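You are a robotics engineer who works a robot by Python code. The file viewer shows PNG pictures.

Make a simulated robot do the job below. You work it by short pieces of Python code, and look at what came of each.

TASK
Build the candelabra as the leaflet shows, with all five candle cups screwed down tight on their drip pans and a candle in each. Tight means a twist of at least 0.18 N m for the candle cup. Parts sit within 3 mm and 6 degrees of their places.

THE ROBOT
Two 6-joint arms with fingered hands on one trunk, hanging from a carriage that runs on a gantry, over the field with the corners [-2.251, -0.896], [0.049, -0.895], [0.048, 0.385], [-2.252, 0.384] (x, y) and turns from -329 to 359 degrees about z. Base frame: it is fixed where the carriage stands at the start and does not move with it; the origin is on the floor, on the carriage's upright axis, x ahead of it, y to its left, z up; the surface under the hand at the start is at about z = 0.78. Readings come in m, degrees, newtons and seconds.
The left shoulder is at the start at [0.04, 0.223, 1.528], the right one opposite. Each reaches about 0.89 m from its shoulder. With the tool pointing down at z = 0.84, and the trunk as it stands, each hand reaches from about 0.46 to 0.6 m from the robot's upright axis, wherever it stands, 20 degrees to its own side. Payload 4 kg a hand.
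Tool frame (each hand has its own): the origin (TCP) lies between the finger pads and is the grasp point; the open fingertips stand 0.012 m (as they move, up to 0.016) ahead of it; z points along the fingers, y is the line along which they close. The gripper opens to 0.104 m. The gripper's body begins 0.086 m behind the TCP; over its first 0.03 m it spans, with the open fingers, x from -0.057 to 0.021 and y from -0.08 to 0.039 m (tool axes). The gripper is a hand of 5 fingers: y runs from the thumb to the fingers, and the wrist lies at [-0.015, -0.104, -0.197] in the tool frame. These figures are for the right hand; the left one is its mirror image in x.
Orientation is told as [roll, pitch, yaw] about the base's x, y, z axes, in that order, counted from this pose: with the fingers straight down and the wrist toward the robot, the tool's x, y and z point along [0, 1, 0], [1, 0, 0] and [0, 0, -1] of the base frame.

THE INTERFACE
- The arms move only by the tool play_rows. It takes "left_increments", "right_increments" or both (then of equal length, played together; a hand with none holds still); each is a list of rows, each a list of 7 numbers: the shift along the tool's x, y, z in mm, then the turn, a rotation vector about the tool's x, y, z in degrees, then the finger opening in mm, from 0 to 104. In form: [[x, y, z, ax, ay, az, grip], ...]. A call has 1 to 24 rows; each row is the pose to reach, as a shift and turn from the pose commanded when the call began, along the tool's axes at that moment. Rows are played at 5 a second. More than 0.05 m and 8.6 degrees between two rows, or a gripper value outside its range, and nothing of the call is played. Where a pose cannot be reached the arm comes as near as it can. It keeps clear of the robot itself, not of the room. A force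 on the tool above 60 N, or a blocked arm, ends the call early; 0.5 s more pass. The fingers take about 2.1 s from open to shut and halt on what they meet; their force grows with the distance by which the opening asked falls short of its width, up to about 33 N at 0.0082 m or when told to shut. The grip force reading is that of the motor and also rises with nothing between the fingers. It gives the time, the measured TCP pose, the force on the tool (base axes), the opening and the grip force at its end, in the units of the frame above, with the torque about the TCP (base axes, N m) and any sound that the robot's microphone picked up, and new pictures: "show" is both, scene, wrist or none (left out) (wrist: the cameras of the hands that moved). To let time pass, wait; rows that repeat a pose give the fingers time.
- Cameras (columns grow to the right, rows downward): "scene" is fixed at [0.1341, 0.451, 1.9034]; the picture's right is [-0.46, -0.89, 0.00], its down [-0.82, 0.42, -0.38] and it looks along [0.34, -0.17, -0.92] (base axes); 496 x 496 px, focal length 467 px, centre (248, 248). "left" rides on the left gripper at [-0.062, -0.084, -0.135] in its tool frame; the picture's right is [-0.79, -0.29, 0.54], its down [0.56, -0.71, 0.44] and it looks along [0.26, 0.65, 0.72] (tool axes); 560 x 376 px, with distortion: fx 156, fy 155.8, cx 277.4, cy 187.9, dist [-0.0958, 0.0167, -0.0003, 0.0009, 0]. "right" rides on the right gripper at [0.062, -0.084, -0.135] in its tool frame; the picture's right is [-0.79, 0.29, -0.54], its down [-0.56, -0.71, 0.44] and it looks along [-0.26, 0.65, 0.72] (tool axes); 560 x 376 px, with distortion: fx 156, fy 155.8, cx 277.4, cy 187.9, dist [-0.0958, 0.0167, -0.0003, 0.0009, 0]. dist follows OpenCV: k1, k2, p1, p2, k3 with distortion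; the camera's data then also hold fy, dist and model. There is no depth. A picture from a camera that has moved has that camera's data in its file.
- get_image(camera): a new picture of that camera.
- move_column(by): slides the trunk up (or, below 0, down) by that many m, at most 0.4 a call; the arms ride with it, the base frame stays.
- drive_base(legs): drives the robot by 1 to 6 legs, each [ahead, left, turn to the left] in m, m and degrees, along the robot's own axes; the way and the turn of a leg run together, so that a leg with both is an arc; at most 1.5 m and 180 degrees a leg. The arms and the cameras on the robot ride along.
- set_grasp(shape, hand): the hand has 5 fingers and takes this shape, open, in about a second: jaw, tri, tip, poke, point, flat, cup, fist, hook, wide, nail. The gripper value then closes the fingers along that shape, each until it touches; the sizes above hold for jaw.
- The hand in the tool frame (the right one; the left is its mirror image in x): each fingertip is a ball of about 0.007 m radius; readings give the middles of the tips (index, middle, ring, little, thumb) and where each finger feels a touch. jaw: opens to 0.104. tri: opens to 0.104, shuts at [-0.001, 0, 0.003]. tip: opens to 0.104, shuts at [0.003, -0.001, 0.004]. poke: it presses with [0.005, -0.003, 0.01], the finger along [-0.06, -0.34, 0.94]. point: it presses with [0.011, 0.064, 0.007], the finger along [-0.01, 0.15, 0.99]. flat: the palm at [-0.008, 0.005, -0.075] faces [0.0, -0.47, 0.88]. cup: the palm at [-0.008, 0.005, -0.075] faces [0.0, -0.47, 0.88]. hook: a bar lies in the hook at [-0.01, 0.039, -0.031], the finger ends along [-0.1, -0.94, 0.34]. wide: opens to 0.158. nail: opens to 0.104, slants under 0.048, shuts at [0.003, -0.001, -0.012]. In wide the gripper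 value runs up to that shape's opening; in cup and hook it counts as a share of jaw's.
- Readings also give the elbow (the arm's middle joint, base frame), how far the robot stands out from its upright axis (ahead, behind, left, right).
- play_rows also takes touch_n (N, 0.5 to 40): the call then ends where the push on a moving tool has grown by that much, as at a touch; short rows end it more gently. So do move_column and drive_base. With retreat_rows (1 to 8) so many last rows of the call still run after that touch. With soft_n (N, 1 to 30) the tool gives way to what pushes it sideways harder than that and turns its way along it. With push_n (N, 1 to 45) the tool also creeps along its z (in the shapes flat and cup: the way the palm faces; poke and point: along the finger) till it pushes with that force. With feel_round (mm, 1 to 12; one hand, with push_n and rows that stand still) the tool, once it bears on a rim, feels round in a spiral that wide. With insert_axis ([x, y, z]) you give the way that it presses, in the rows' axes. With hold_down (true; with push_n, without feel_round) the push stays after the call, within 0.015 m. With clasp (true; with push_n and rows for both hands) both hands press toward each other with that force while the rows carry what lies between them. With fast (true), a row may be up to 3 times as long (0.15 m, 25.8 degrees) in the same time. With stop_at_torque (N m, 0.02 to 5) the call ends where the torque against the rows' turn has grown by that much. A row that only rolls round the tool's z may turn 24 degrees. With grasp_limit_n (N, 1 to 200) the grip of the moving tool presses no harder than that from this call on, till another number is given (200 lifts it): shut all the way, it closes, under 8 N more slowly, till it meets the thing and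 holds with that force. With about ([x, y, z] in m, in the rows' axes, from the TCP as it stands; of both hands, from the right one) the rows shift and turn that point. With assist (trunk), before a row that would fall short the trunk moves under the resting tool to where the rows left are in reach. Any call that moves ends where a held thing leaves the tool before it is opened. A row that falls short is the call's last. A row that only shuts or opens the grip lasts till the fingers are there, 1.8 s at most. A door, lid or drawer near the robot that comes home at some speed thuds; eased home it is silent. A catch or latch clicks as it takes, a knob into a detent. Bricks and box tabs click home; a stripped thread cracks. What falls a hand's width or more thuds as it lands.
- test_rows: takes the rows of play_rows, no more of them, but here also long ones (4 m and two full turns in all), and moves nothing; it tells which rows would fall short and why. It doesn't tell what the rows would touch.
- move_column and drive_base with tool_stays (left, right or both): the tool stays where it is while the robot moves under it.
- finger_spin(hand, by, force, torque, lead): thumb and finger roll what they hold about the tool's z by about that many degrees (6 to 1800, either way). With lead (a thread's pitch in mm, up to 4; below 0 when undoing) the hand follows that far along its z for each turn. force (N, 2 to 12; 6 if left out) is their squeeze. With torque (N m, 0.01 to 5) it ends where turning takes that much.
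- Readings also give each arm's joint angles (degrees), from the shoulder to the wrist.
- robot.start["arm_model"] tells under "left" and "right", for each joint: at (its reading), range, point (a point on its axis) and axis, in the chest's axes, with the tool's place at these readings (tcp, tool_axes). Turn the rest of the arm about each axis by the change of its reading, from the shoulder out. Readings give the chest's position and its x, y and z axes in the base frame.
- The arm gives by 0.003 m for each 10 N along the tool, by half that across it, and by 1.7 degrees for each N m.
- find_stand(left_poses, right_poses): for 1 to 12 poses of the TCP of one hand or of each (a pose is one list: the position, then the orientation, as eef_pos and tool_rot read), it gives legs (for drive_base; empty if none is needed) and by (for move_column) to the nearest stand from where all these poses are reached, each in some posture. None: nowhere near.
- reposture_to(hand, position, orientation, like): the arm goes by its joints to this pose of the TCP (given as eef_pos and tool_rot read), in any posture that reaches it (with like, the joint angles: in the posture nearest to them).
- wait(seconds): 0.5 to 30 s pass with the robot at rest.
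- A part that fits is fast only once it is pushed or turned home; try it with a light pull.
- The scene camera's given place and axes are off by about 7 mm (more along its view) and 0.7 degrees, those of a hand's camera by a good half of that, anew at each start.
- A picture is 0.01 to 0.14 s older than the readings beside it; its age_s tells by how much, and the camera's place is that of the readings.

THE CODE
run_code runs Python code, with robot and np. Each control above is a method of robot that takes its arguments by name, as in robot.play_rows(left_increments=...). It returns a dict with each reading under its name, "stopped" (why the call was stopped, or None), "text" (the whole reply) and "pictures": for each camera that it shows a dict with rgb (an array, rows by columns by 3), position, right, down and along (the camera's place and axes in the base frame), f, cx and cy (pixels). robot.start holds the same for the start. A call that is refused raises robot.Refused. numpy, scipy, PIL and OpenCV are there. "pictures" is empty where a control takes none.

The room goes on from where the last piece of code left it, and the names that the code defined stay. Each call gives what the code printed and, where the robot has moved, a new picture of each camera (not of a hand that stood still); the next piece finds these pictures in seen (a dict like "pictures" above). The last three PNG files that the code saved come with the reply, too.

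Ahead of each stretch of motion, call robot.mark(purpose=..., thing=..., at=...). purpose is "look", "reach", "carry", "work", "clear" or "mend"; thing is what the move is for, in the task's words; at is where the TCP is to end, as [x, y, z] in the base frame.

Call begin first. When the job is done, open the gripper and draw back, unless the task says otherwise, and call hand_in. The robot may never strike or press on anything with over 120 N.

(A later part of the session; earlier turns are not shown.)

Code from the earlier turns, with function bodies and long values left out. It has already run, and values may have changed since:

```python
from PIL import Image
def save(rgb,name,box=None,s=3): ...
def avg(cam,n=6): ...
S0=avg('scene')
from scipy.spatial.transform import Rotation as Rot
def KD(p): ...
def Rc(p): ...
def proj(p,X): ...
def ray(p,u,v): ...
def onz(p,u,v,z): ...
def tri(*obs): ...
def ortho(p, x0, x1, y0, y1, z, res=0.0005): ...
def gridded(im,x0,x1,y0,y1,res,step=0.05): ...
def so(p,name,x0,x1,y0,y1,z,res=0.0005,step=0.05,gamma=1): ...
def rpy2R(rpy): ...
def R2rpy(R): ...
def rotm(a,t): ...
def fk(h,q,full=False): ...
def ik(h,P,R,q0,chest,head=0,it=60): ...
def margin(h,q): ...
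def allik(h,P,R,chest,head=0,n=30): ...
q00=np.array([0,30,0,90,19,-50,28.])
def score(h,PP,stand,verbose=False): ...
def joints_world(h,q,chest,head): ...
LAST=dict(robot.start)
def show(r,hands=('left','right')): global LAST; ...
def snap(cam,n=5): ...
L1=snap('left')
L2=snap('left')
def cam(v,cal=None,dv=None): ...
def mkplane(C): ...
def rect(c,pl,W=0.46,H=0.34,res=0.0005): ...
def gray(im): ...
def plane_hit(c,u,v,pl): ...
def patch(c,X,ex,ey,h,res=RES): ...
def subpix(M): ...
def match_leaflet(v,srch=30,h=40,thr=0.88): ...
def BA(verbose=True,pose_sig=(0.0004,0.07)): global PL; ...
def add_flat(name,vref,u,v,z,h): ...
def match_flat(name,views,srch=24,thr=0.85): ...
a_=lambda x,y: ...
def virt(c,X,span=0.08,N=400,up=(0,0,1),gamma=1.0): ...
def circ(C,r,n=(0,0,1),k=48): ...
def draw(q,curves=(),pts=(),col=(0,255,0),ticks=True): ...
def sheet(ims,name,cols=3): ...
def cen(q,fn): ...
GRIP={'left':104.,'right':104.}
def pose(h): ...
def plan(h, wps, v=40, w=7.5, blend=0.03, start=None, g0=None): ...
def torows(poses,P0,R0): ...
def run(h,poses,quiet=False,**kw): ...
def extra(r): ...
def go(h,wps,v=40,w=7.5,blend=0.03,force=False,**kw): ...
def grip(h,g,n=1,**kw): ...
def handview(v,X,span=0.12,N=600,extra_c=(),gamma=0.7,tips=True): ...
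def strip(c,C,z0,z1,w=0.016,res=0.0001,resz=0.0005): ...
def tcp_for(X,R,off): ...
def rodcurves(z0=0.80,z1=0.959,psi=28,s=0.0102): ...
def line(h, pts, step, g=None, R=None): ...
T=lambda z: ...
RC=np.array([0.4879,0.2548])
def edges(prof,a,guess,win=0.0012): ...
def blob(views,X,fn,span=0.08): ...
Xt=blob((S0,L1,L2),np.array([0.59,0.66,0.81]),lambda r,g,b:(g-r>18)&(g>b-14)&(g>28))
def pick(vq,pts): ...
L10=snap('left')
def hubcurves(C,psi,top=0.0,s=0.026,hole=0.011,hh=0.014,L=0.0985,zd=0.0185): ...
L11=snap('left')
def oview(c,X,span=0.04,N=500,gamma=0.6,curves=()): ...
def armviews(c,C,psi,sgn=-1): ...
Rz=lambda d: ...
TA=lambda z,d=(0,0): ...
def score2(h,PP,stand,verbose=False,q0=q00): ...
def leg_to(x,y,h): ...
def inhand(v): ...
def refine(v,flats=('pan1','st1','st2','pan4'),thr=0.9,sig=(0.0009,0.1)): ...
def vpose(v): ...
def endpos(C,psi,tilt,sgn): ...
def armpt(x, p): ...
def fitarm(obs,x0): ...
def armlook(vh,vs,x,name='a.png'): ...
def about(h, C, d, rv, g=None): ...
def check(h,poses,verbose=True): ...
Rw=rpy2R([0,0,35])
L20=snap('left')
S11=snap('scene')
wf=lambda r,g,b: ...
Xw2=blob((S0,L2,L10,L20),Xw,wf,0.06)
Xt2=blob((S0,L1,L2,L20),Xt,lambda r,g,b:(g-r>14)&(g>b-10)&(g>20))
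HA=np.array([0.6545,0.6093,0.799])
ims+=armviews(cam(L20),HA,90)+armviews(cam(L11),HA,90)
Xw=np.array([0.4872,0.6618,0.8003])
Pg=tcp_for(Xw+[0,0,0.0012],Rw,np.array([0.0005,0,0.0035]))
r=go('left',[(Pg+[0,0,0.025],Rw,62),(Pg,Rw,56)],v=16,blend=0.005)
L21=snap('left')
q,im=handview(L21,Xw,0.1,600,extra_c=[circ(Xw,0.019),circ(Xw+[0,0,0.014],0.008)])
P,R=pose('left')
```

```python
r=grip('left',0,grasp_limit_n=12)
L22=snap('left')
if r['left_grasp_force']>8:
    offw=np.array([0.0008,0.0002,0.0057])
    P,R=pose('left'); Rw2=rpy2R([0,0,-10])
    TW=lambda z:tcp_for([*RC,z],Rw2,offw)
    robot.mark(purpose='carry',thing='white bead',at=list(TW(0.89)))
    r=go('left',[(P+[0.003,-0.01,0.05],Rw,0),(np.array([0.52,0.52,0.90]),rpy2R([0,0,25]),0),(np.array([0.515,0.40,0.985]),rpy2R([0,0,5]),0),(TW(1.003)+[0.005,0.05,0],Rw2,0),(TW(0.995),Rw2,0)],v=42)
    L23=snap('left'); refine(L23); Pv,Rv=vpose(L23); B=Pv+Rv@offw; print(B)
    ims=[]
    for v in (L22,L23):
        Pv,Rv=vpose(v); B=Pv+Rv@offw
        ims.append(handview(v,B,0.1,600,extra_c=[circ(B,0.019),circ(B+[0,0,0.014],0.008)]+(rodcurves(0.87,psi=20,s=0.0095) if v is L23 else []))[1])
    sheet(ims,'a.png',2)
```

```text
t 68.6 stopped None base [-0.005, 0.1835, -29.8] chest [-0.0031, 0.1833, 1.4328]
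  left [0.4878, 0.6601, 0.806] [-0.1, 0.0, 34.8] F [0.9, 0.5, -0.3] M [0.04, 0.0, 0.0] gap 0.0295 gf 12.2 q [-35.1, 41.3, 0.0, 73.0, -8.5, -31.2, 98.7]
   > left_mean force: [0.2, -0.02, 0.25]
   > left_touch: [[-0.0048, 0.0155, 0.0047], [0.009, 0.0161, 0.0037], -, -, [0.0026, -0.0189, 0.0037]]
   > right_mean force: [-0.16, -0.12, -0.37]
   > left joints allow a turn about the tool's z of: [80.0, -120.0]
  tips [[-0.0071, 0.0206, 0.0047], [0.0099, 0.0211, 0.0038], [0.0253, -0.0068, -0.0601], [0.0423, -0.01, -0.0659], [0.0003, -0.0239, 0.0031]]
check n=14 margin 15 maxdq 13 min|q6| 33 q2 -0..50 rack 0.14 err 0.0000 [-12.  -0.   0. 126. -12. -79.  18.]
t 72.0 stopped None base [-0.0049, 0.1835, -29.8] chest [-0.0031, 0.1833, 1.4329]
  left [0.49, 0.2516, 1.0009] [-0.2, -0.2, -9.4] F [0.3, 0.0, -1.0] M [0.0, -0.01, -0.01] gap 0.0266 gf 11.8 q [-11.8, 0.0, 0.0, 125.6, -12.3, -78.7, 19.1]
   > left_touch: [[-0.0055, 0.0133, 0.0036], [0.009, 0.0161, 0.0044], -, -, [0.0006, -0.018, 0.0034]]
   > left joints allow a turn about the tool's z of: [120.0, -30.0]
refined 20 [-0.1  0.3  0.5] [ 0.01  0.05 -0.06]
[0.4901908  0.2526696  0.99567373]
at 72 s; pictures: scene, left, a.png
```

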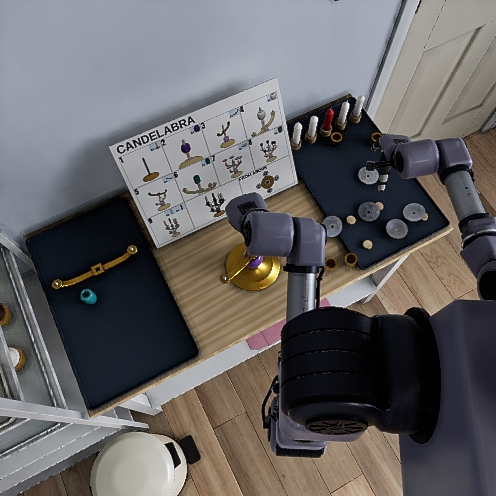

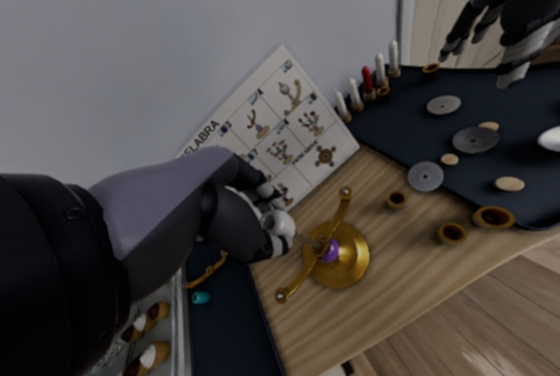

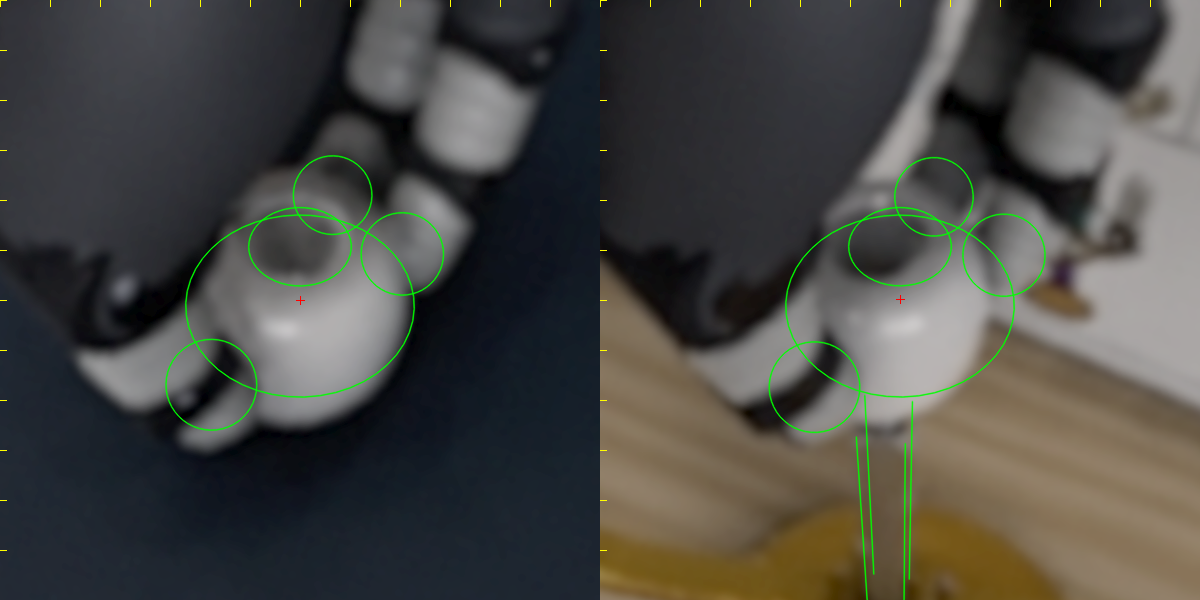

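```python
offw=np.array([0.003,-0.001,0.0057]); ims=[]
for v in (L21,L22,L23):
    Pv,Rv=vpose(v); B=Pv+Rv@offw; q=virt(cam(v),B,0.06,500)
    im=q['rgb'].astype(float); q['rgb']=np.clip((im-20)*1.6,0,255).astype(np.uint8)
    ims+=[q['rgb'].copy(),draw(q,[circ(B,0.018),circ(B+[0,0,0.014],0.0078),circ(B-[0,0,0.015],0.012)],[B])]
sheet(ims[0::2]+ims[1::2],'a.png',3); print(LAST['left_fingertips'])
```

```text
[[-0.0077, 0.0175, 0.0037], [0.0099, 0.0211, 0.0038], [0.0272, -0.0043, -0.0663], [0.043, -0.007, -0.0703], [0.0002, -0.0226, 0.0033]]
at 72 s; pictures: a.png
```

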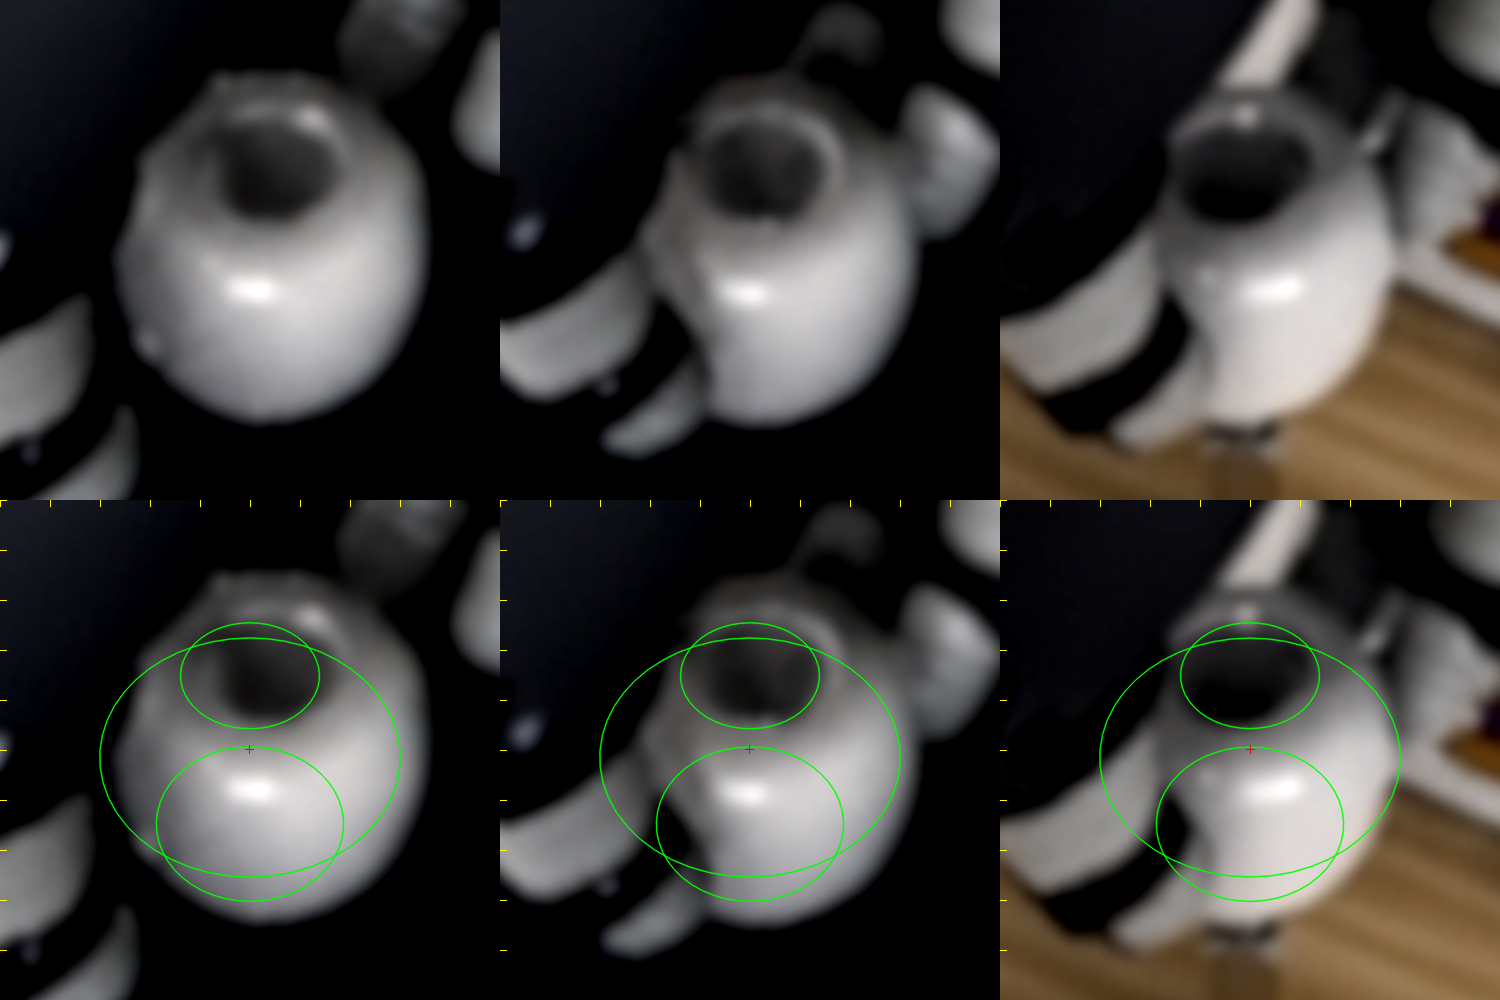

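```python
offw=np.array([0.0033,-0.0013,0.0057]); Pv,Rv=vpose(L23); B=Pv+Rv@offw; print(B)
P,R=pose('left'); d=np.r_[RC-B[:2],0]
ps=line('left',[P+d+[0,0,-0.003],P+d+[0,0,0.9015-Pv[2]]],5); check('left',ps)
r=run('left',ps,touch_n=4,soft_n=1.5); print(r['left_fingertips'])
L24=snap('left'); refine(L24); Pv,Rv=vpose(L24); B=Pv+Rv@offw; print(B,Pv)
Image.fromarray(handview(L24,B+[0,0,0.035],0.16,800,extra_c=[circ(B,0.019),circ(B+[0,0,0.014],0.008),circ([*RC,0.9715],0.003)],tips=False)[1]).save('a.png')
```

```text
[0.48912221 0.25538216 0.99566124]
check n=21 margin 19 maxdq 1 min|q6| 59 q2 -1..-1 rack 0.45 err 0.0000 [-15.  -1.   0. 109. -14. -59.  24.]
t 74.2 stopped stopped in row 9 (left hand): the force on the tool changed by as much as was asked; the commanded pose now lies on the row's line, as far along as the tool got base [-0.0049, 0.1835, -29.8] chest [-0.0032, 0.183, 1.4328]
  left [0.4898, 0.2511, 0.9685] [-0.4, 0.1, -9.4] F [-1.6, -2.8, -1.2] M [-0.02, 0.01, -0.02] gap 0.0263 gf 12.3 q [-13.6, -0.1, 0.0, 120.8, -12.5, -72.3, 20.7]
   > left_touch: [[-0.0051, 0.0129, 0.0051], [0.0088, 0.0161, 0.0038], -, -, [0.0011, -0.0177, 0.0028]]
   > left joints allow a turn about the tool's z of: [130.0, -30.0]
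   > stopped in row 9 (left hand): the force on the tool changed by as much as was asked; the commanded pose now lies on the row's line, as far along as the tool got
[[-0.0077, 0.0175, 0.0037], [0.0099, 0.0211, 0.0038], [0.0272, -0.0043, -0.0663], [0.043, -0.007, -0.0703], [0.0002, -0.0226, 0.0033]]
refined 18 [-0.7 -0.6 -0. ] [-0.1   0.03 -0.03]
[0.48829121 0.25394998 0.96275094] [0.4890519  0.25052928 0.96847721]
at 74 s; pictures: scene, left, a.png
```

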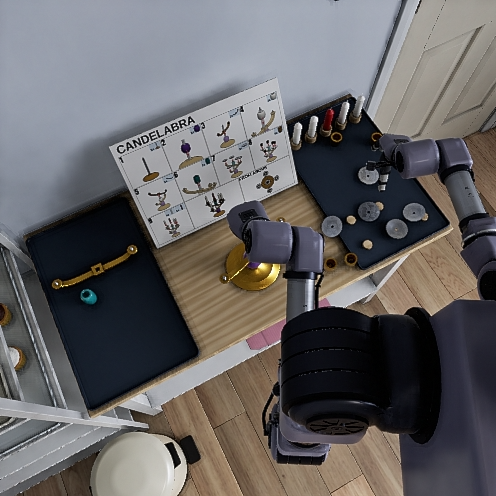

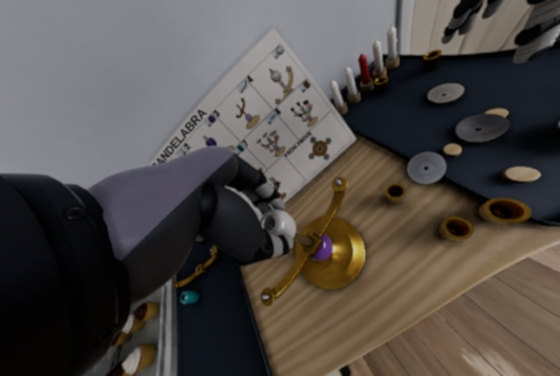

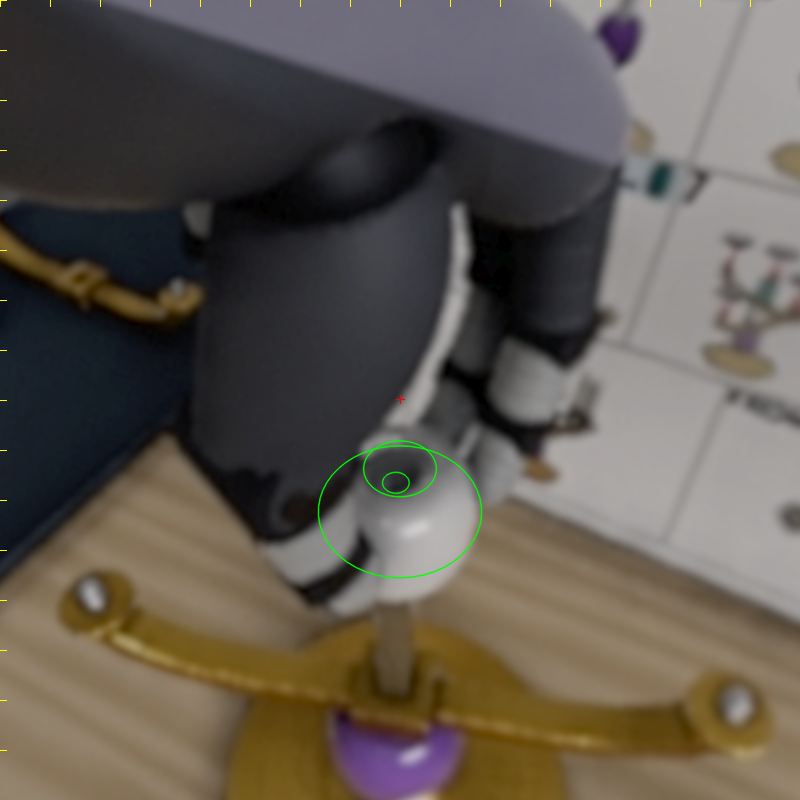

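```python
P,R=pose('left'); d=np.array([-0.0006,-0.0011,0])
ps=line('left',[P+d+[0,0,-0.002],P+d+[0,0,0.9005-Pv[2]]],5)
r=run('left',ps,touch_n=5,soft_n=1.5); print(r['left_fingertips'])
L24=snap('left'); refine(L24); Pv,Rv=vpose(L24); B=Pv+Rv@offw; print(B,Pv)
Image.fromarray(handview(L24,B+[0,0,0.035],0.16,800,extra_c=[circ(B,0.019),circ(B+[0,0,0.014],0.008),circ([*RC,0.9715],0.003)],tips=False)[1]).save('a.png')
```

```text
t 77.7 stopped None base [-0.005, 0.1835, -29.8] chest [-0.0032, 0.183, 1.4329]
  left [0.4895, 0.251, 0.9011] [-0.3, 0.0, -9.4] F [-2.0, -3.2, 1.6] M [0.0, -0.02, 0.02] gap 0.0263 gf 12.3 q [-15.1, -0.2, 0.0, 109.1, -14.0, -59.5, 24.0]
   > left_touch: [[-0.0048, 0.0132, 0.0036], [0.0095, 0.0168, 0.004], -, -, [0.0016, -0.0184, 0.0028]]
   > left joints allow a turn about the tool's z of: [140.0, -110.0]
[[-0.0072, 0.0168, 0.0038], [0.0099, 0.0211, 0.0038], [0.0272, -0.0043, -0.0663], [0.043, -0.007, -0.0703], [0.0001, -0.0249, 0.003]]
refined 21 [-0.1 -0.7  0.2] [-0.17  0.01 -0.03]
[0.48864795 0.25372321 0.89557602] [0.48939589 0.25030127 0.90130323]
at 78 s; pictures: scene, left, a.png
```

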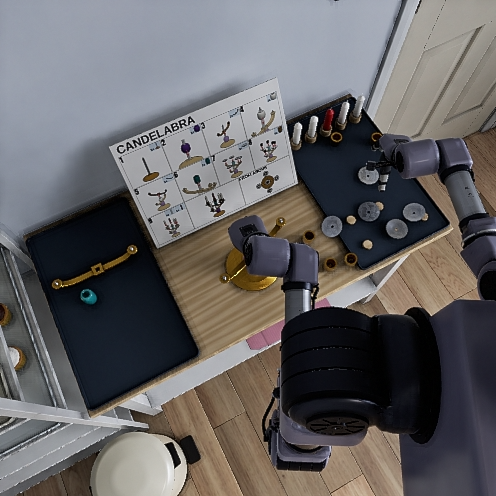

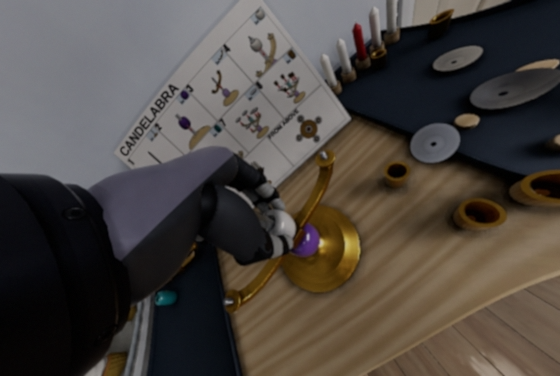

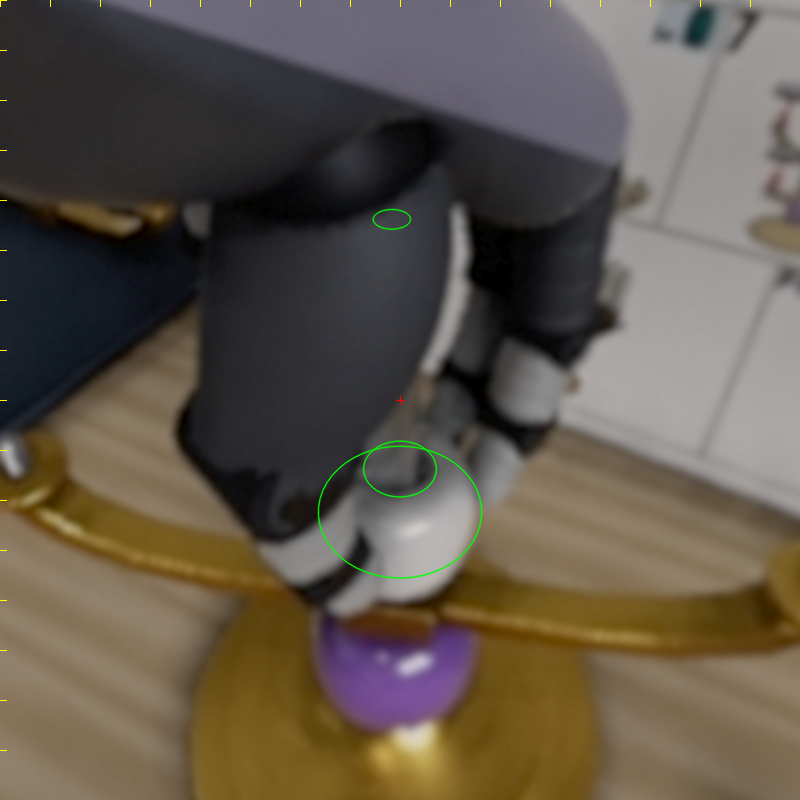

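```python
P,R=pose('left'); d=np.array([-0.0004,-0.0007,0])
r=run('left',line('left',[P+d+[0,0,-0.005]],2.5),touch_n=3.5)
P,R=pose('left')
robot.mark(purpose='clear',thing='white bead',at=list(P+[0,0,0.095]))
r=run('left',[(P,R,38),(P,R,52),(P,R,56)]); print(r['left_fingertips'])
L25=snap('left'); refine(L25); Pv,Rv=vpose(L25); B=np.r_[RC,0.886]
Image.fromarray(handview(L25,B+[0,0,0.02],0.16,800,extra_c=[circ(B,0.019),circ(B+[0,0,0.014],0.008),circ([*RC,0.9715],0.003)],tips=False)[1]).save('a.png')
ch=np.array(LAST['chest position']); hd=LAST['robot x, y, heading'][2]; qn=np.array(LAST['left_joint angles'])
for P_,o in [([*HA[:2],0.797],[0,0,0]),([*HA[:2],0.86],[0,0,0]),([*HA[:2],0.92],[0,0,0]),([0.6,0.45,0.98],[0,0,-20]),([*RC,0.995],[0,0,-70]),([*RC,0.91],[0,0,-70])]:
    q,e=ik('left',P_,rpy2R(o),q00,ch,hd); w=joints_world('left',q,ch,hd); print(np.round(P_,3),o,np.round(q),round(e,4),np.round(w[2],2),np.round(w[4],2))
```

```text
t 78.8 stopped None base [-0.0049, 0.1835, -29.8] chest [-0.0031, 0.1832, 1.4328]
  left [0.4878, 0.2497, 0.8961] [-0.3, 0.0, -9.5] F [0.2, -0.5, -1.1] M [-0.01, -0.01, 0.0] gap 0.0263 gf 11.3 q [-15.2, -0.4, 0.0, 108.3, -14.3, -58.5, 24.1]
   > left_touch: [[-0.0049, 0.0135, 0.0043], [0.009, 0.016, 0.0041], -, -, [0.0009, -0.0179, 0.003]]
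   > left joints allow a turn about the tool's z of: [140.0, -110.0]
t 81.0 stopped None base [-0.005, 0.1835, -29.8] chest [-0.0031, 0.1833, 1.4329]
  left [0.4881, 0.2495, 0.8962] [-0.3, 0.0, -9.5] F [0.0, -0.6, 0.6] M [-0.04, -0.02, -0.01] gap 0.0547 gf 0.1 q [-15.2, -0.4, 0.0, 108.2, -14.3, -58.5, 24.1]
   > left_mean force: [-0.05, -0.26, -0.21]
   > right_mean force: [-0.22, 0.11, -0.09]
   > left joints allow a turn about the tool's z of: [140.0, -110.0]
[[-0.0088, 0.0353, 0.004], [0.0103, 0.0347, 0.0041], [0.0263, -0.0083, -0.0546], [0.0421, -0.0098, -0.0612], [0.0001, -0.0362, 0.0027]]
refined 21 [0.6 0.5 0.3] [-0.13 -0.01  0.01]
[0.654 0.609 0.797] [0, 0, 0] [  7.  40.   0.  40.  55. -23. -11.] 0.0 [0.31 0.52 1.18] [0.55 0.62 0.99]
[0.654 0.609 0.86 ] [0, 0, 0] [ -8.  47.   0.  63.  43. -28.  15.] 0.0 [0.27 0.58 1.2 ] [0.55 0.62 1.06]
[0.654 0.609 0.92 ] [0, 0, 0] [-19.  57.   0.  76.  41. -29.  32.] 0.0 [0.26 0.62 1.25] [0.55 0.62 1.12]
[0.6  0.45 0.98] [0, 0, -20] [-32.  64.   0. 107.  29. -36.  44.] 0.0 [0.25 0.65 1.29] [0.51 0.5  1.18]
[0.488 0.255 0.995] [0, 0, -70] [-13.  33.   0. 125.  47. -71. -22.] 0.0 [0.2  0.54 1.15] [0.47 0.36 1.19]
[0.488 0.255 0.91 ] [0, 0, -70] [-13.  24.   0. 111.  44. -66. -35.] 0.0 [0.18 0.5  1.12] [0.47 0.36 1.11]
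at 81 s; pictures: scene, left, a.png
```

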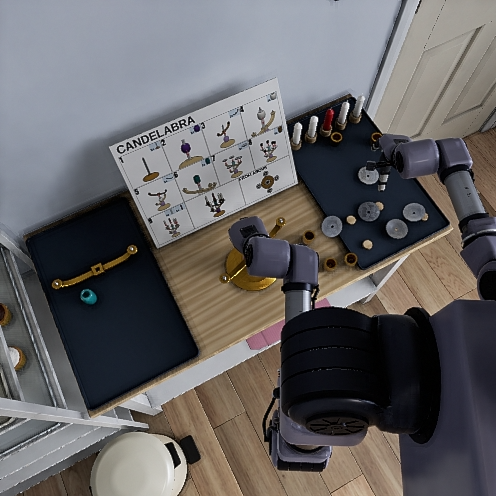

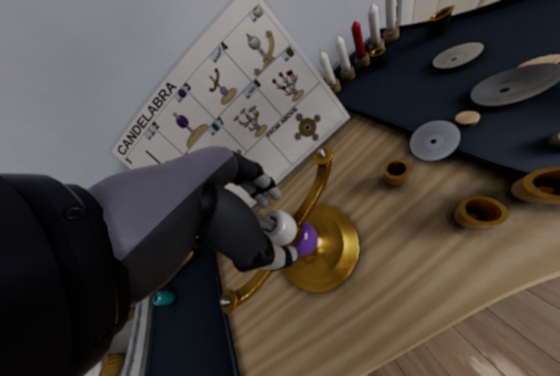

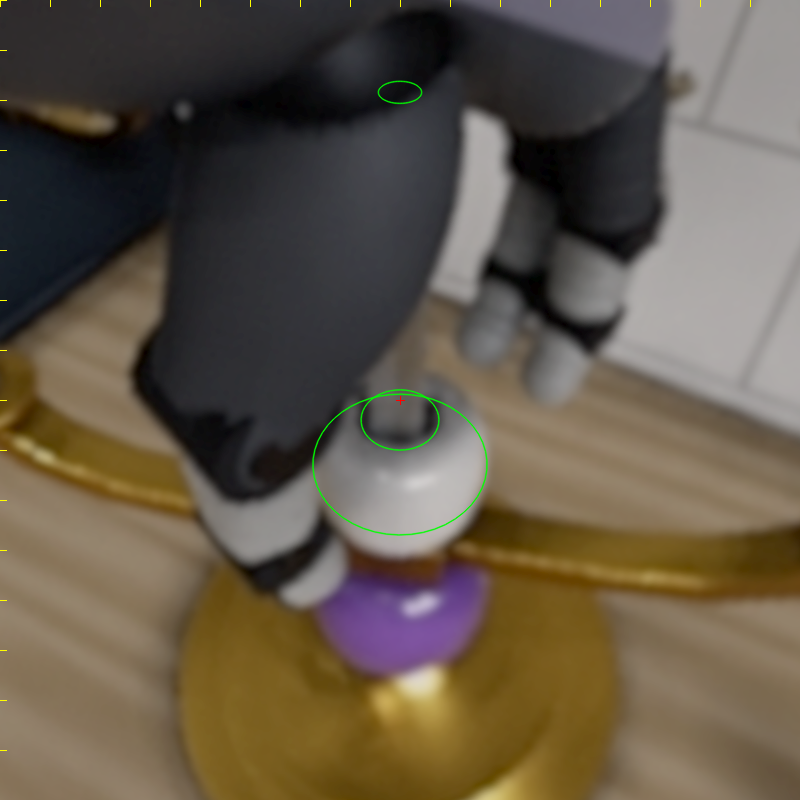

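```python
P,R=pose('left'); Ra2=rpy2R([0,0,0]); offA2=np.array([0.001,0,0])
robot.mark(purpose='reach',thing='second arm',at=[HA[0],HA[1]-0.001,0.7985])
Pg=np.array([HA[0]-0.0003,HA[1]-0.0008,0.7985])
r=go('left',[(P+[0,0.002,0.075],R,56),(P+[0.015,0.07,0.105],R,56),(np.array([0.60,0.48,0.94]),rpy2R([0,0,-5]),52),(Pg+[0,-0.01,0.075],Ra2,46),(Pg+[0,0,0.035],Ra2,44)],v=42)
L26=snap('left'); refine(L26,()); print(r['left_fingertips'])
sheet(armviews(cam(L26),HA,90),'a.png',2)
Image.fromarray(handview(L26,HA,0.26,800,extra_c=hubcurves(HA,90))[1]).save('b.png')
```

```text
check n=15 margin 18 maxdq 12 min|q6| 26 q2 -1..52 rack 0.14 err 0.0000 [ -3.  44.   0.  55.  46. -26.   7.]
t 84.5 stopped None base [-0.005, 0.1835, -29.8] chest [-0.0031, 0.1834, 1.4329]
  left [0.6545, 0.6066, 0.833] [0.0, -0.1, 0.1] F [0.2, 0.1, -0.7] M [-0.02, -0.02, 0.01] gap 0.0447 gf 0.0 q [-3.5, 43.8, 0.0, 55.7, 45.4, -26.0, 8.2]
   > left joints allow a turn about the tool's z of: [0.0, -90.0]
refined 3 [ 0.1 -0.   0.4] [-0.03  0.01  0.  ]
[[-0.0073, 0.0291, 0.0039], [0.0099, 0.0292, 0.0038], [0.0263, -0.0083, -0.0546], [0.0421, -0.0098, -0.0612], [0.0001, -0.03, 0.0029]]
at 84 s; pictures: scene, left, a.png, b.png
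```

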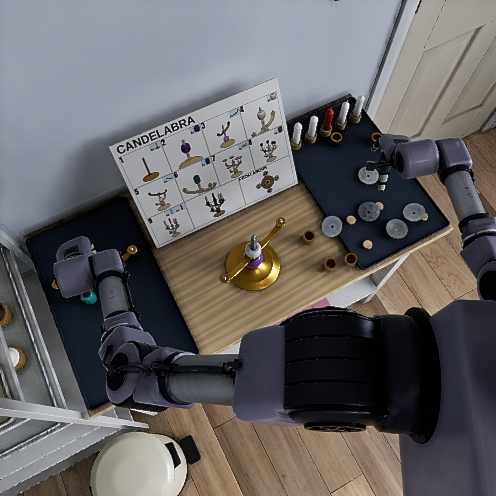

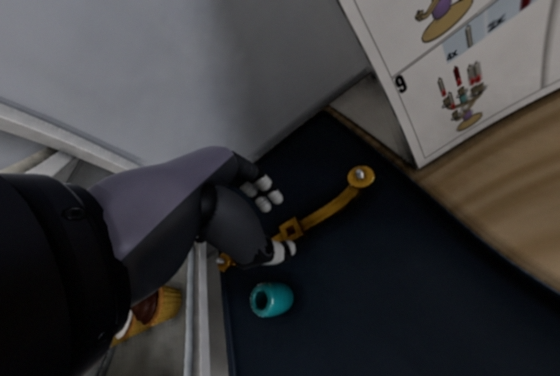

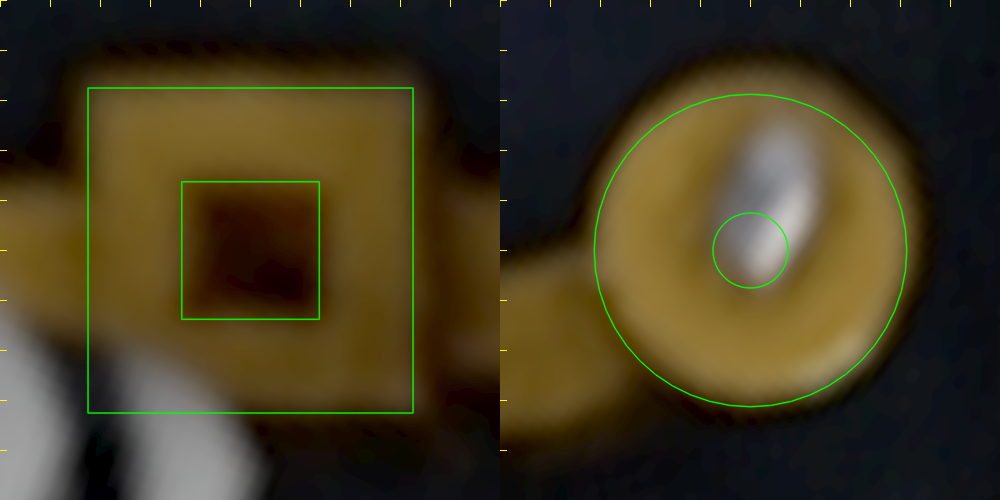

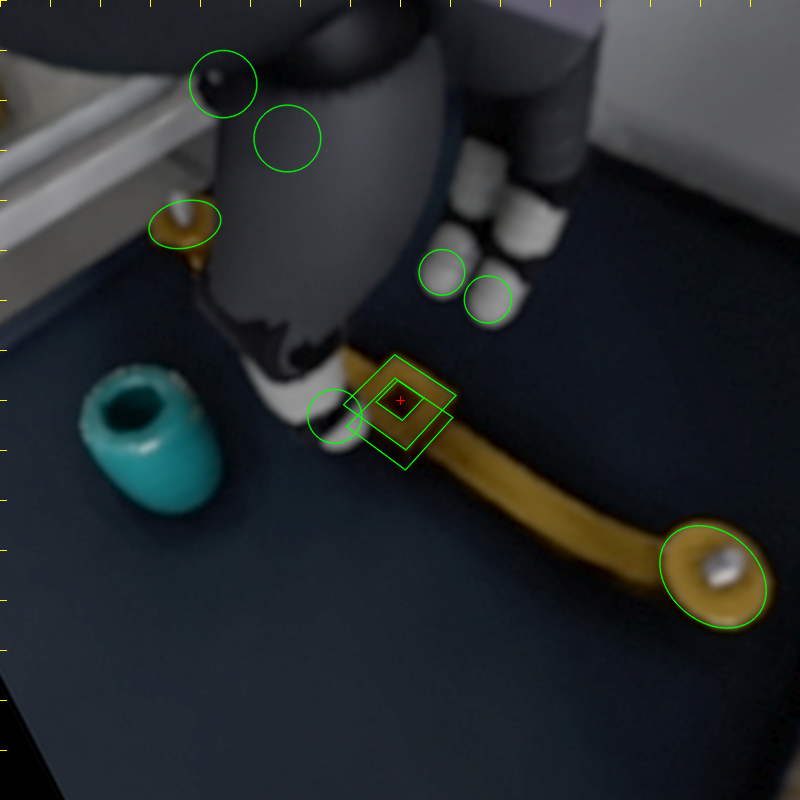

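```python
Pv,Rv=vpose(L26); P,R=pose('left'); tg=Pg+[0.0003,-0.0003,0.0003]+(P-Pv)
r=run('left',line('left',[tg+[0,0,0.02],tg],5,g=42,R=Ra2),touch_n=4)
if 'left_touch' not in r or all(t in('-',None) for t in r['left_touch']):
    r=grip('left',0,grasp_limit_n=14)
L27=snap('left')
sheet(armviews(cam(L27),HA,90),'a.png',2)
```

```text
t 86.5 stopped None base [-0.0049, 0.1835, -29.8] chest [-0.003, 0.1833, 1.4329]
  left [0.655, 0.6093, 0.7965] [0.0, -0.1, 0.1] F [0.5, -0.2, 0.7] M [0.02, 0.0, 0.0] gap 0.0419 gf 0.1 q [5.9, 40.3, 0.0, 41.1, 55.0, -22.9, -9.7]
   > left joints allow a turn about the tool's z of: [0.0, 0.0]
t 88.2 stopped None base [-0.005, 0.1835, -29.8] chest [-0.0031, 0.1833, 1.4328]
  left [0.6549, 0.6094, 0.7964] [0.0, -0.1, 0.1] F [0.0, 0.5, 0.9] M [-0.01, -0.02, 0.01] gap 0.0199 gf 13.9 q [5.9, 40.3, 0.0, 41.0, 54.9, -23.0, -9.7]
   > left_mean force: [0.18, -0.06, 0.13]
   > left_touch: [[-0.0067, 0.0107, 0.0041], [0.0092, 0.011, 0.0035], -, -, [-0.0001, -0.0133, 0.0031]]
   > right_mean force: [-0.13, 0.03, 0.12]
   > left joints allow a turn about the tool's z of: [0.0, 0.0]
  tips [[-0.0073, 0.016, 0.0039], [0.0097, 0.0156, 0.0046], [0.0265, -0.0066, -0.0611], [0.0425, -0.009, -0.0663], [-0.0003, -0.0196, 0.003]]
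at 88 s; pictures: scene, left, a.png
```

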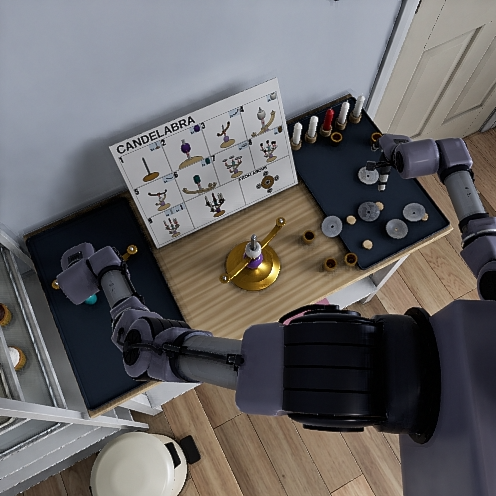

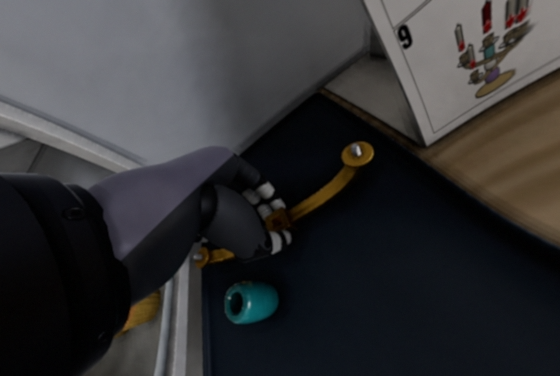

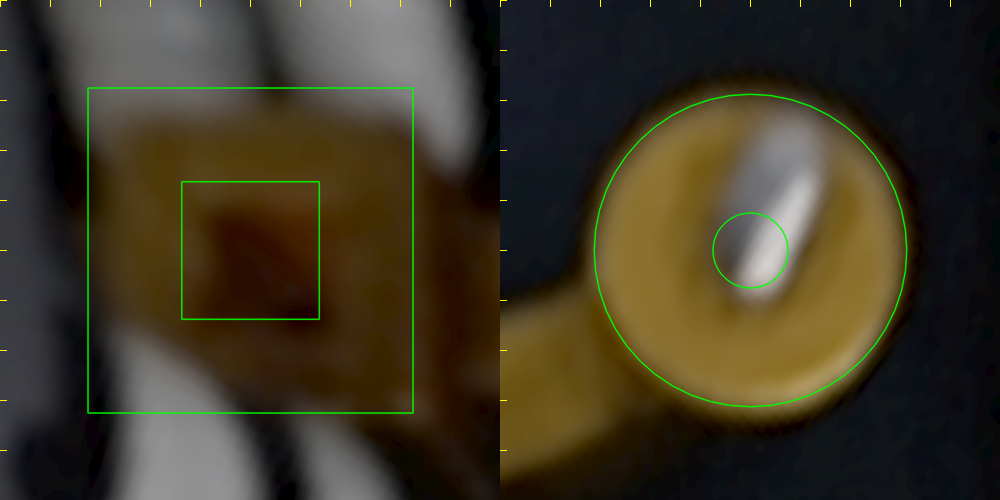

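```python
PSI=20.8
P,R=L27['tcp'],L27['R']; offA=R.T@(HA+[-0.001,-0.001,0]-P); psiA=90.5; RA0=R.copy(); print(offA)
Rp=Rz(PSI-psiA)@RA0
TA=lambda z,d=(0,0):tcp_for([RC[0]+d[0],RC[1]+d[1],z],Rp,offA)
robot.mark(purpose='carry',thing='second arm',at=list(TA(0.916)))
r=go('left',[(P+[0,0,0.06],RA0,0),(np.array([0.60,0.52,0.92]),Rz(-12)@RA0,0),(np.array([0.53,0.40,0.995]),Rz(-40)@RA0,0),(TA(1.001)+[0,0.055,0],Rz(-63)@RA0,0),(TA(0.993),Rp,0)],v=36,w=6)
L28=snap('left'); S12=snap('scene'); refine(L28); Pv,Rv=vpose(L28); C=Pv+Rv@offA; rv=Rot.from_matrix(Rv@RA0.T).as_rotvec(degrees=True); print(C,psiA+rv[2],rv,LAST['left_fingertips'])
qs=armlook(L28,S12,np.r_[C,psiA+rv[2],0,0])
Image.fromarray(handview(L28,C-[0,0,0.02],0.1,700,extra_c=rodcurves(0.90,psi=PSI,s=0.0095)+[circ([*RC,0.9715],0.003)],tips=False)[1]).save('b.png')
```

```text
[-0.00109755 -0.00139738 -0.00260244]
check n=17 margin 0 maxdq 81 min|q6| 8 q2 41..136 rack 0.11 err 0.0532 [-66. 136.   0. 103. -80. -23. 172.]
NOT RUN
refined 1 [ 0.1 -0.7  0.9] [-0.04  0.    0.01]
[0.65361254 0.6076479  0.79989848] 90.5052508007265 [-0.03639814  0.00032387  0.0052508 ] [[-0.0073, 0.016, 0.0039], [0.0097, 0.0156, 0.0046], [0.0265, -0.0066, -0.0611], [0.0425, -0.009, -0.0663], [-0.0003, -0.0196, 0.003]]
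at 88 s; pictures: a.png, b.png
```

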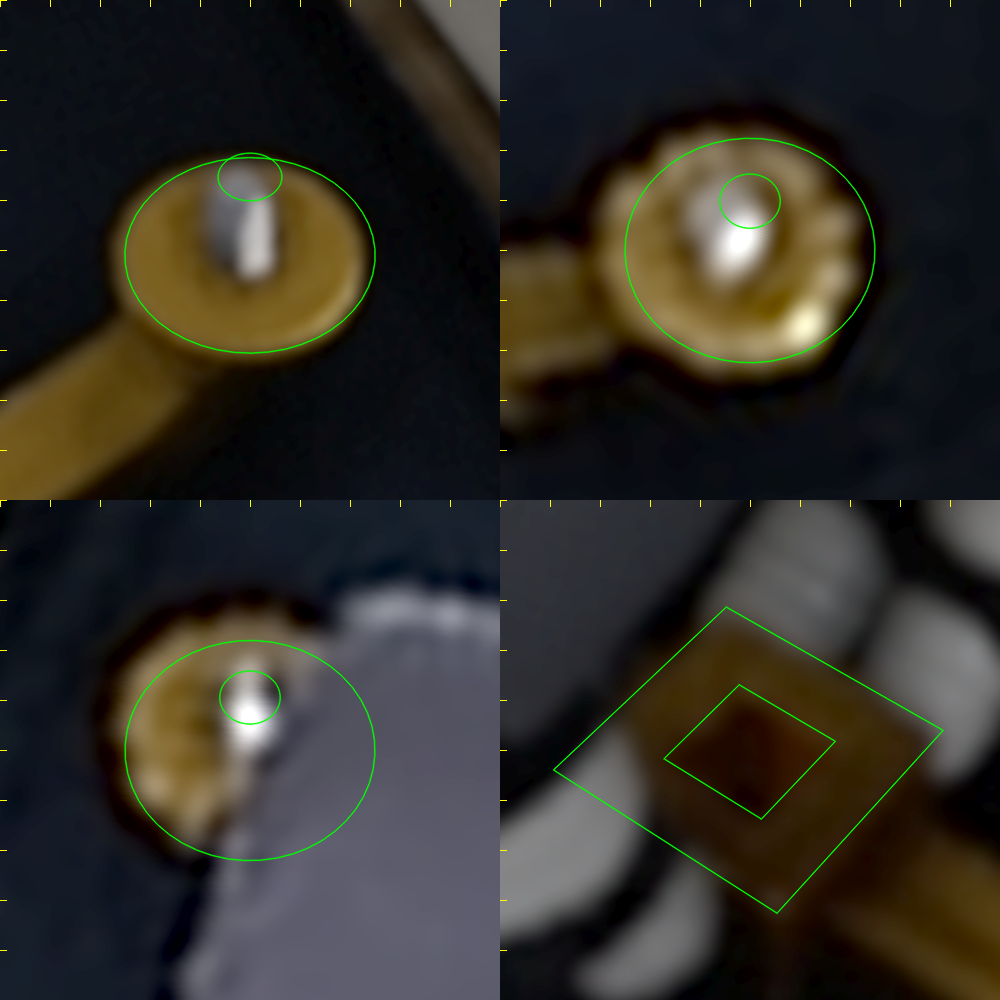

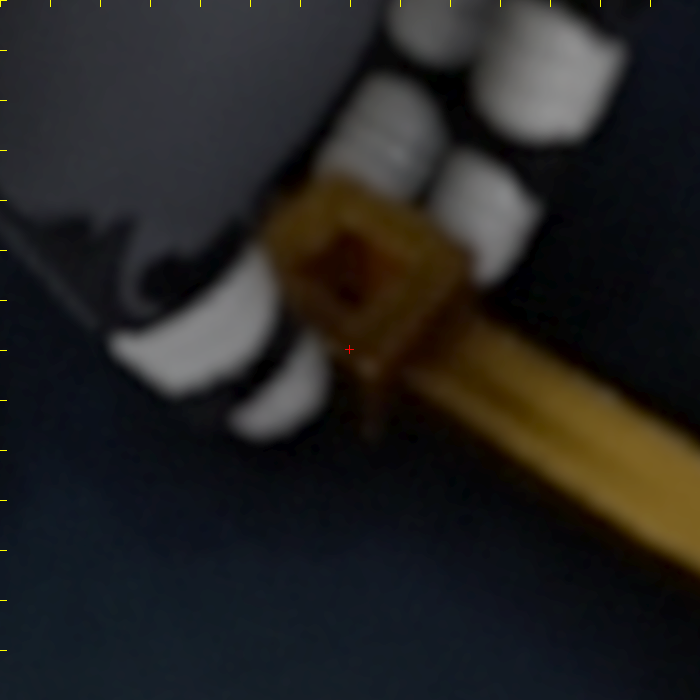

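```python
ch=np.array(LAST['chest position']); hd=LAST['robot x, y, heading'][2]; qn=np.array(LAST['left_joint angles'])
def fkw(h,q):
    ch=np.array(LAST['chest position']); hd=LAST['robot x, y, heading'][2]
    p,r=fk(h,q); return Rz(hd)@p+ch,Rz(hd)@r
P,R=pose('left')
qa,_=ik('left',P+[0,0,0.06],RA0,qn,ch,hd); qb,_=ik('left',TA(1.0),Rp,q00,ch,hd)
for f in np.linspace(0,1,7):
    p,r=fkw('left',qa+(qb-qa)*f); print(np.round(p,3),np.round(R2rpy(r)))
wps=[(P+[0,0,0.06],RA0,0),(np.array([0.635,0.50,0.915]),Rz(-16)@RA0,0),(np.array([0.59,0.385,0.972]),Rz(-38)@RA0,0),(TA(1.003)+[0.04,0.04,0],Rz(-58)@RA0,0),(TA(0.993),Rp,0)]
ps=plan('left',wps,v=36,w=6); check('left',ps)
for p_,r_,g_ in ps:
    yw=np.radians(R2rpy(r_)[2]+90); e=np.array([np.cos(yw),np.sin(yw),0]); a=p_+0.112*e; b=p_-0.112*e
    dl=min(0.645+0.587*(x[2]-0.78)-x[0] if x[1]<0.47 else 9 for x in(a,b))
    t=np.clip((np.r_[RC,0]-p_)@e,-0.112,0.112); print(np.round(p_,3),'leaflet %.3f'%dl,'stem %.3f'%np.linalg.norm((p_+t*e)[:2]-RC),'under %.3f'%(p_[2]-0.012-0.972))
```

```text
[0.655 0.609 0.856] [ 0. -0.  0.]
[0.643 0.531 0.86 ] [ -1.   3. -11.]
[0.623 0.458 0.873] [ -3.   4. -22.]
[0.596 0.392 0.895] [ -4.   4. -34.]
[0.564 0.336 0.924] [ -4.   3. -46.]
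[0.528 0.289 0.959] [ -3.   2. -58.]
[0.489 0.254 0.997] [  0.  -0. -70.]
check n=16 margin 20 maxdq 13 min|q6| 24 q2 32..53 rack 0.14 err 0.0000 [-13.  32.   0. 124.  46. -71. -22.]
[0.655 0.609 0.81 ] leaflet 9.000 stem 0.295 under -0.174
[0.654 0.607 0.841] leaflet 9.000 stem 0.292 under -0.143
[0.651 0.59  0.866] leaflet 9.000 stem 0.274 under -0.118
[0.646 0.561 0.883] leaflet 0.073 stem 0.242 under -0.101
[0.64  0.53  0.899] leaflet 0.097 stem 0.211 under -0.085
[0.633 0.5   0.915] leaflet 0.122 stem 0.179 under -0.069
[0.623 0.47  0.93 ] leaflet 0.151 stem 0.146 under -0.054
[0.612 0.441 0.944] leaflet 0.181 stem 0.113 under -0.040
[0.6   0.411 0.959] leaflet 0.211 stem 0.081 under -0.025
[0.587 0.382 0.972] leaflet 0.101 stem 0.049 under -0.012
[0.57  0.355 0.981] leaflet 0.114 stem 0.021 under -0.003
[0.553 0.329 0.99 ] leaflet 0.129 stem 0.015 under 0.006
[0.535 0.303 0.996] leaflet 0.144 stem 0.014 under 0.012
[0.516 0.28  0.997] leaflet 0.158 stem 0.009 under 0.013
[0.497 0.262 0.992] leaflet 0.169 stem 0.003 under 0.008
[0.489 0.254 0.99 ] leaflet 0.174 stem 0.001 under 0.006
at 88 s; pictures: none, as the robot has not moved
```

```python
wps=[(P+[0,0,0.06],RA0,0),(np.array([0.637,0.50,0.925]),Rz(-16)@RA0,0),(np.array([0.60,0.385,0.992]),Rz(-38)@RA0,0),(TA(1.007)+[0.04,0.04,0],Rz(-58)@RA0,0),(TA(0.994),Rp,0)]
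r=go('left',wps,v=36,w=6)
if r:
    L28=snap('left'); S12=snap('scene'); refine(L28); Pv,Rv=vpose(L28); C=Pv+Rv@offA; rv=Rot.from_matrix(Rv@RA0.T).as_rotvec(degrees=True); print(C,psiA+rv[2],rv,LAST['left_fingertips'])
    qs=armlook(L28,S12,np.r_[C,psiA+rv[2],0,0])
    Image.fromarray(handview(L28,C-[0,0,0.02],0.1,700,extra_c=rodcurves(0.90,psi=PSI,s=0.0095)+[circ([*RC,0.9715],0.003)],tips=False)[1]).save('b.png')
```

```text
check n=16 margin 20 maxdq 13 min|q6| 24 q2 32..56 rack 0.14 err 0.0000 [-13.  32.   0. 124.  46. -71. -22.]
t 91.9 stopped None base [-0.0049, 0.1835, -29.8] chest [-0.0032, 0.1833, 1.4329]
  left [0.4892, 0.2546, 0.9941] [0.0, -0.1, -69.7] F [-0.3, -0.6, -3.3] M [-0.02, 0.0, 0.01] gap 0.0194 gf 14.0 q [-13.5, 33.6, 0.0, 124.5, 47.0, -70.7, -21.2]
   > left_touch: [[-0.0062, 0.0113, 0.004], [0.0105, 0.0115, 0.0031], -, -, [-0.0002, -0.0141, 0.0034]]
   > left joints allow a turn about the tool's z of: [70.0, -90.0]
refined 10 [ 0.4  1.1 -0. ] [ 0.09 -0.03 -0.05]
[0.48811859 0.25664821 0.99669325] 20.64907543526614 [ 9.60232696e-02  2.87019119e-02 -6.98509246e+01] [[-0.0073, 0.016, 0.0039], [0.0097, 0.0156, 0.0046], [0.0273, -0.0042, -0.0661], [0.0423, -0.007, -0.0708], [-0.0003, -0.0196, 0.003]]
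at 92 s; pictures: scene, left, a.png, b.png
```

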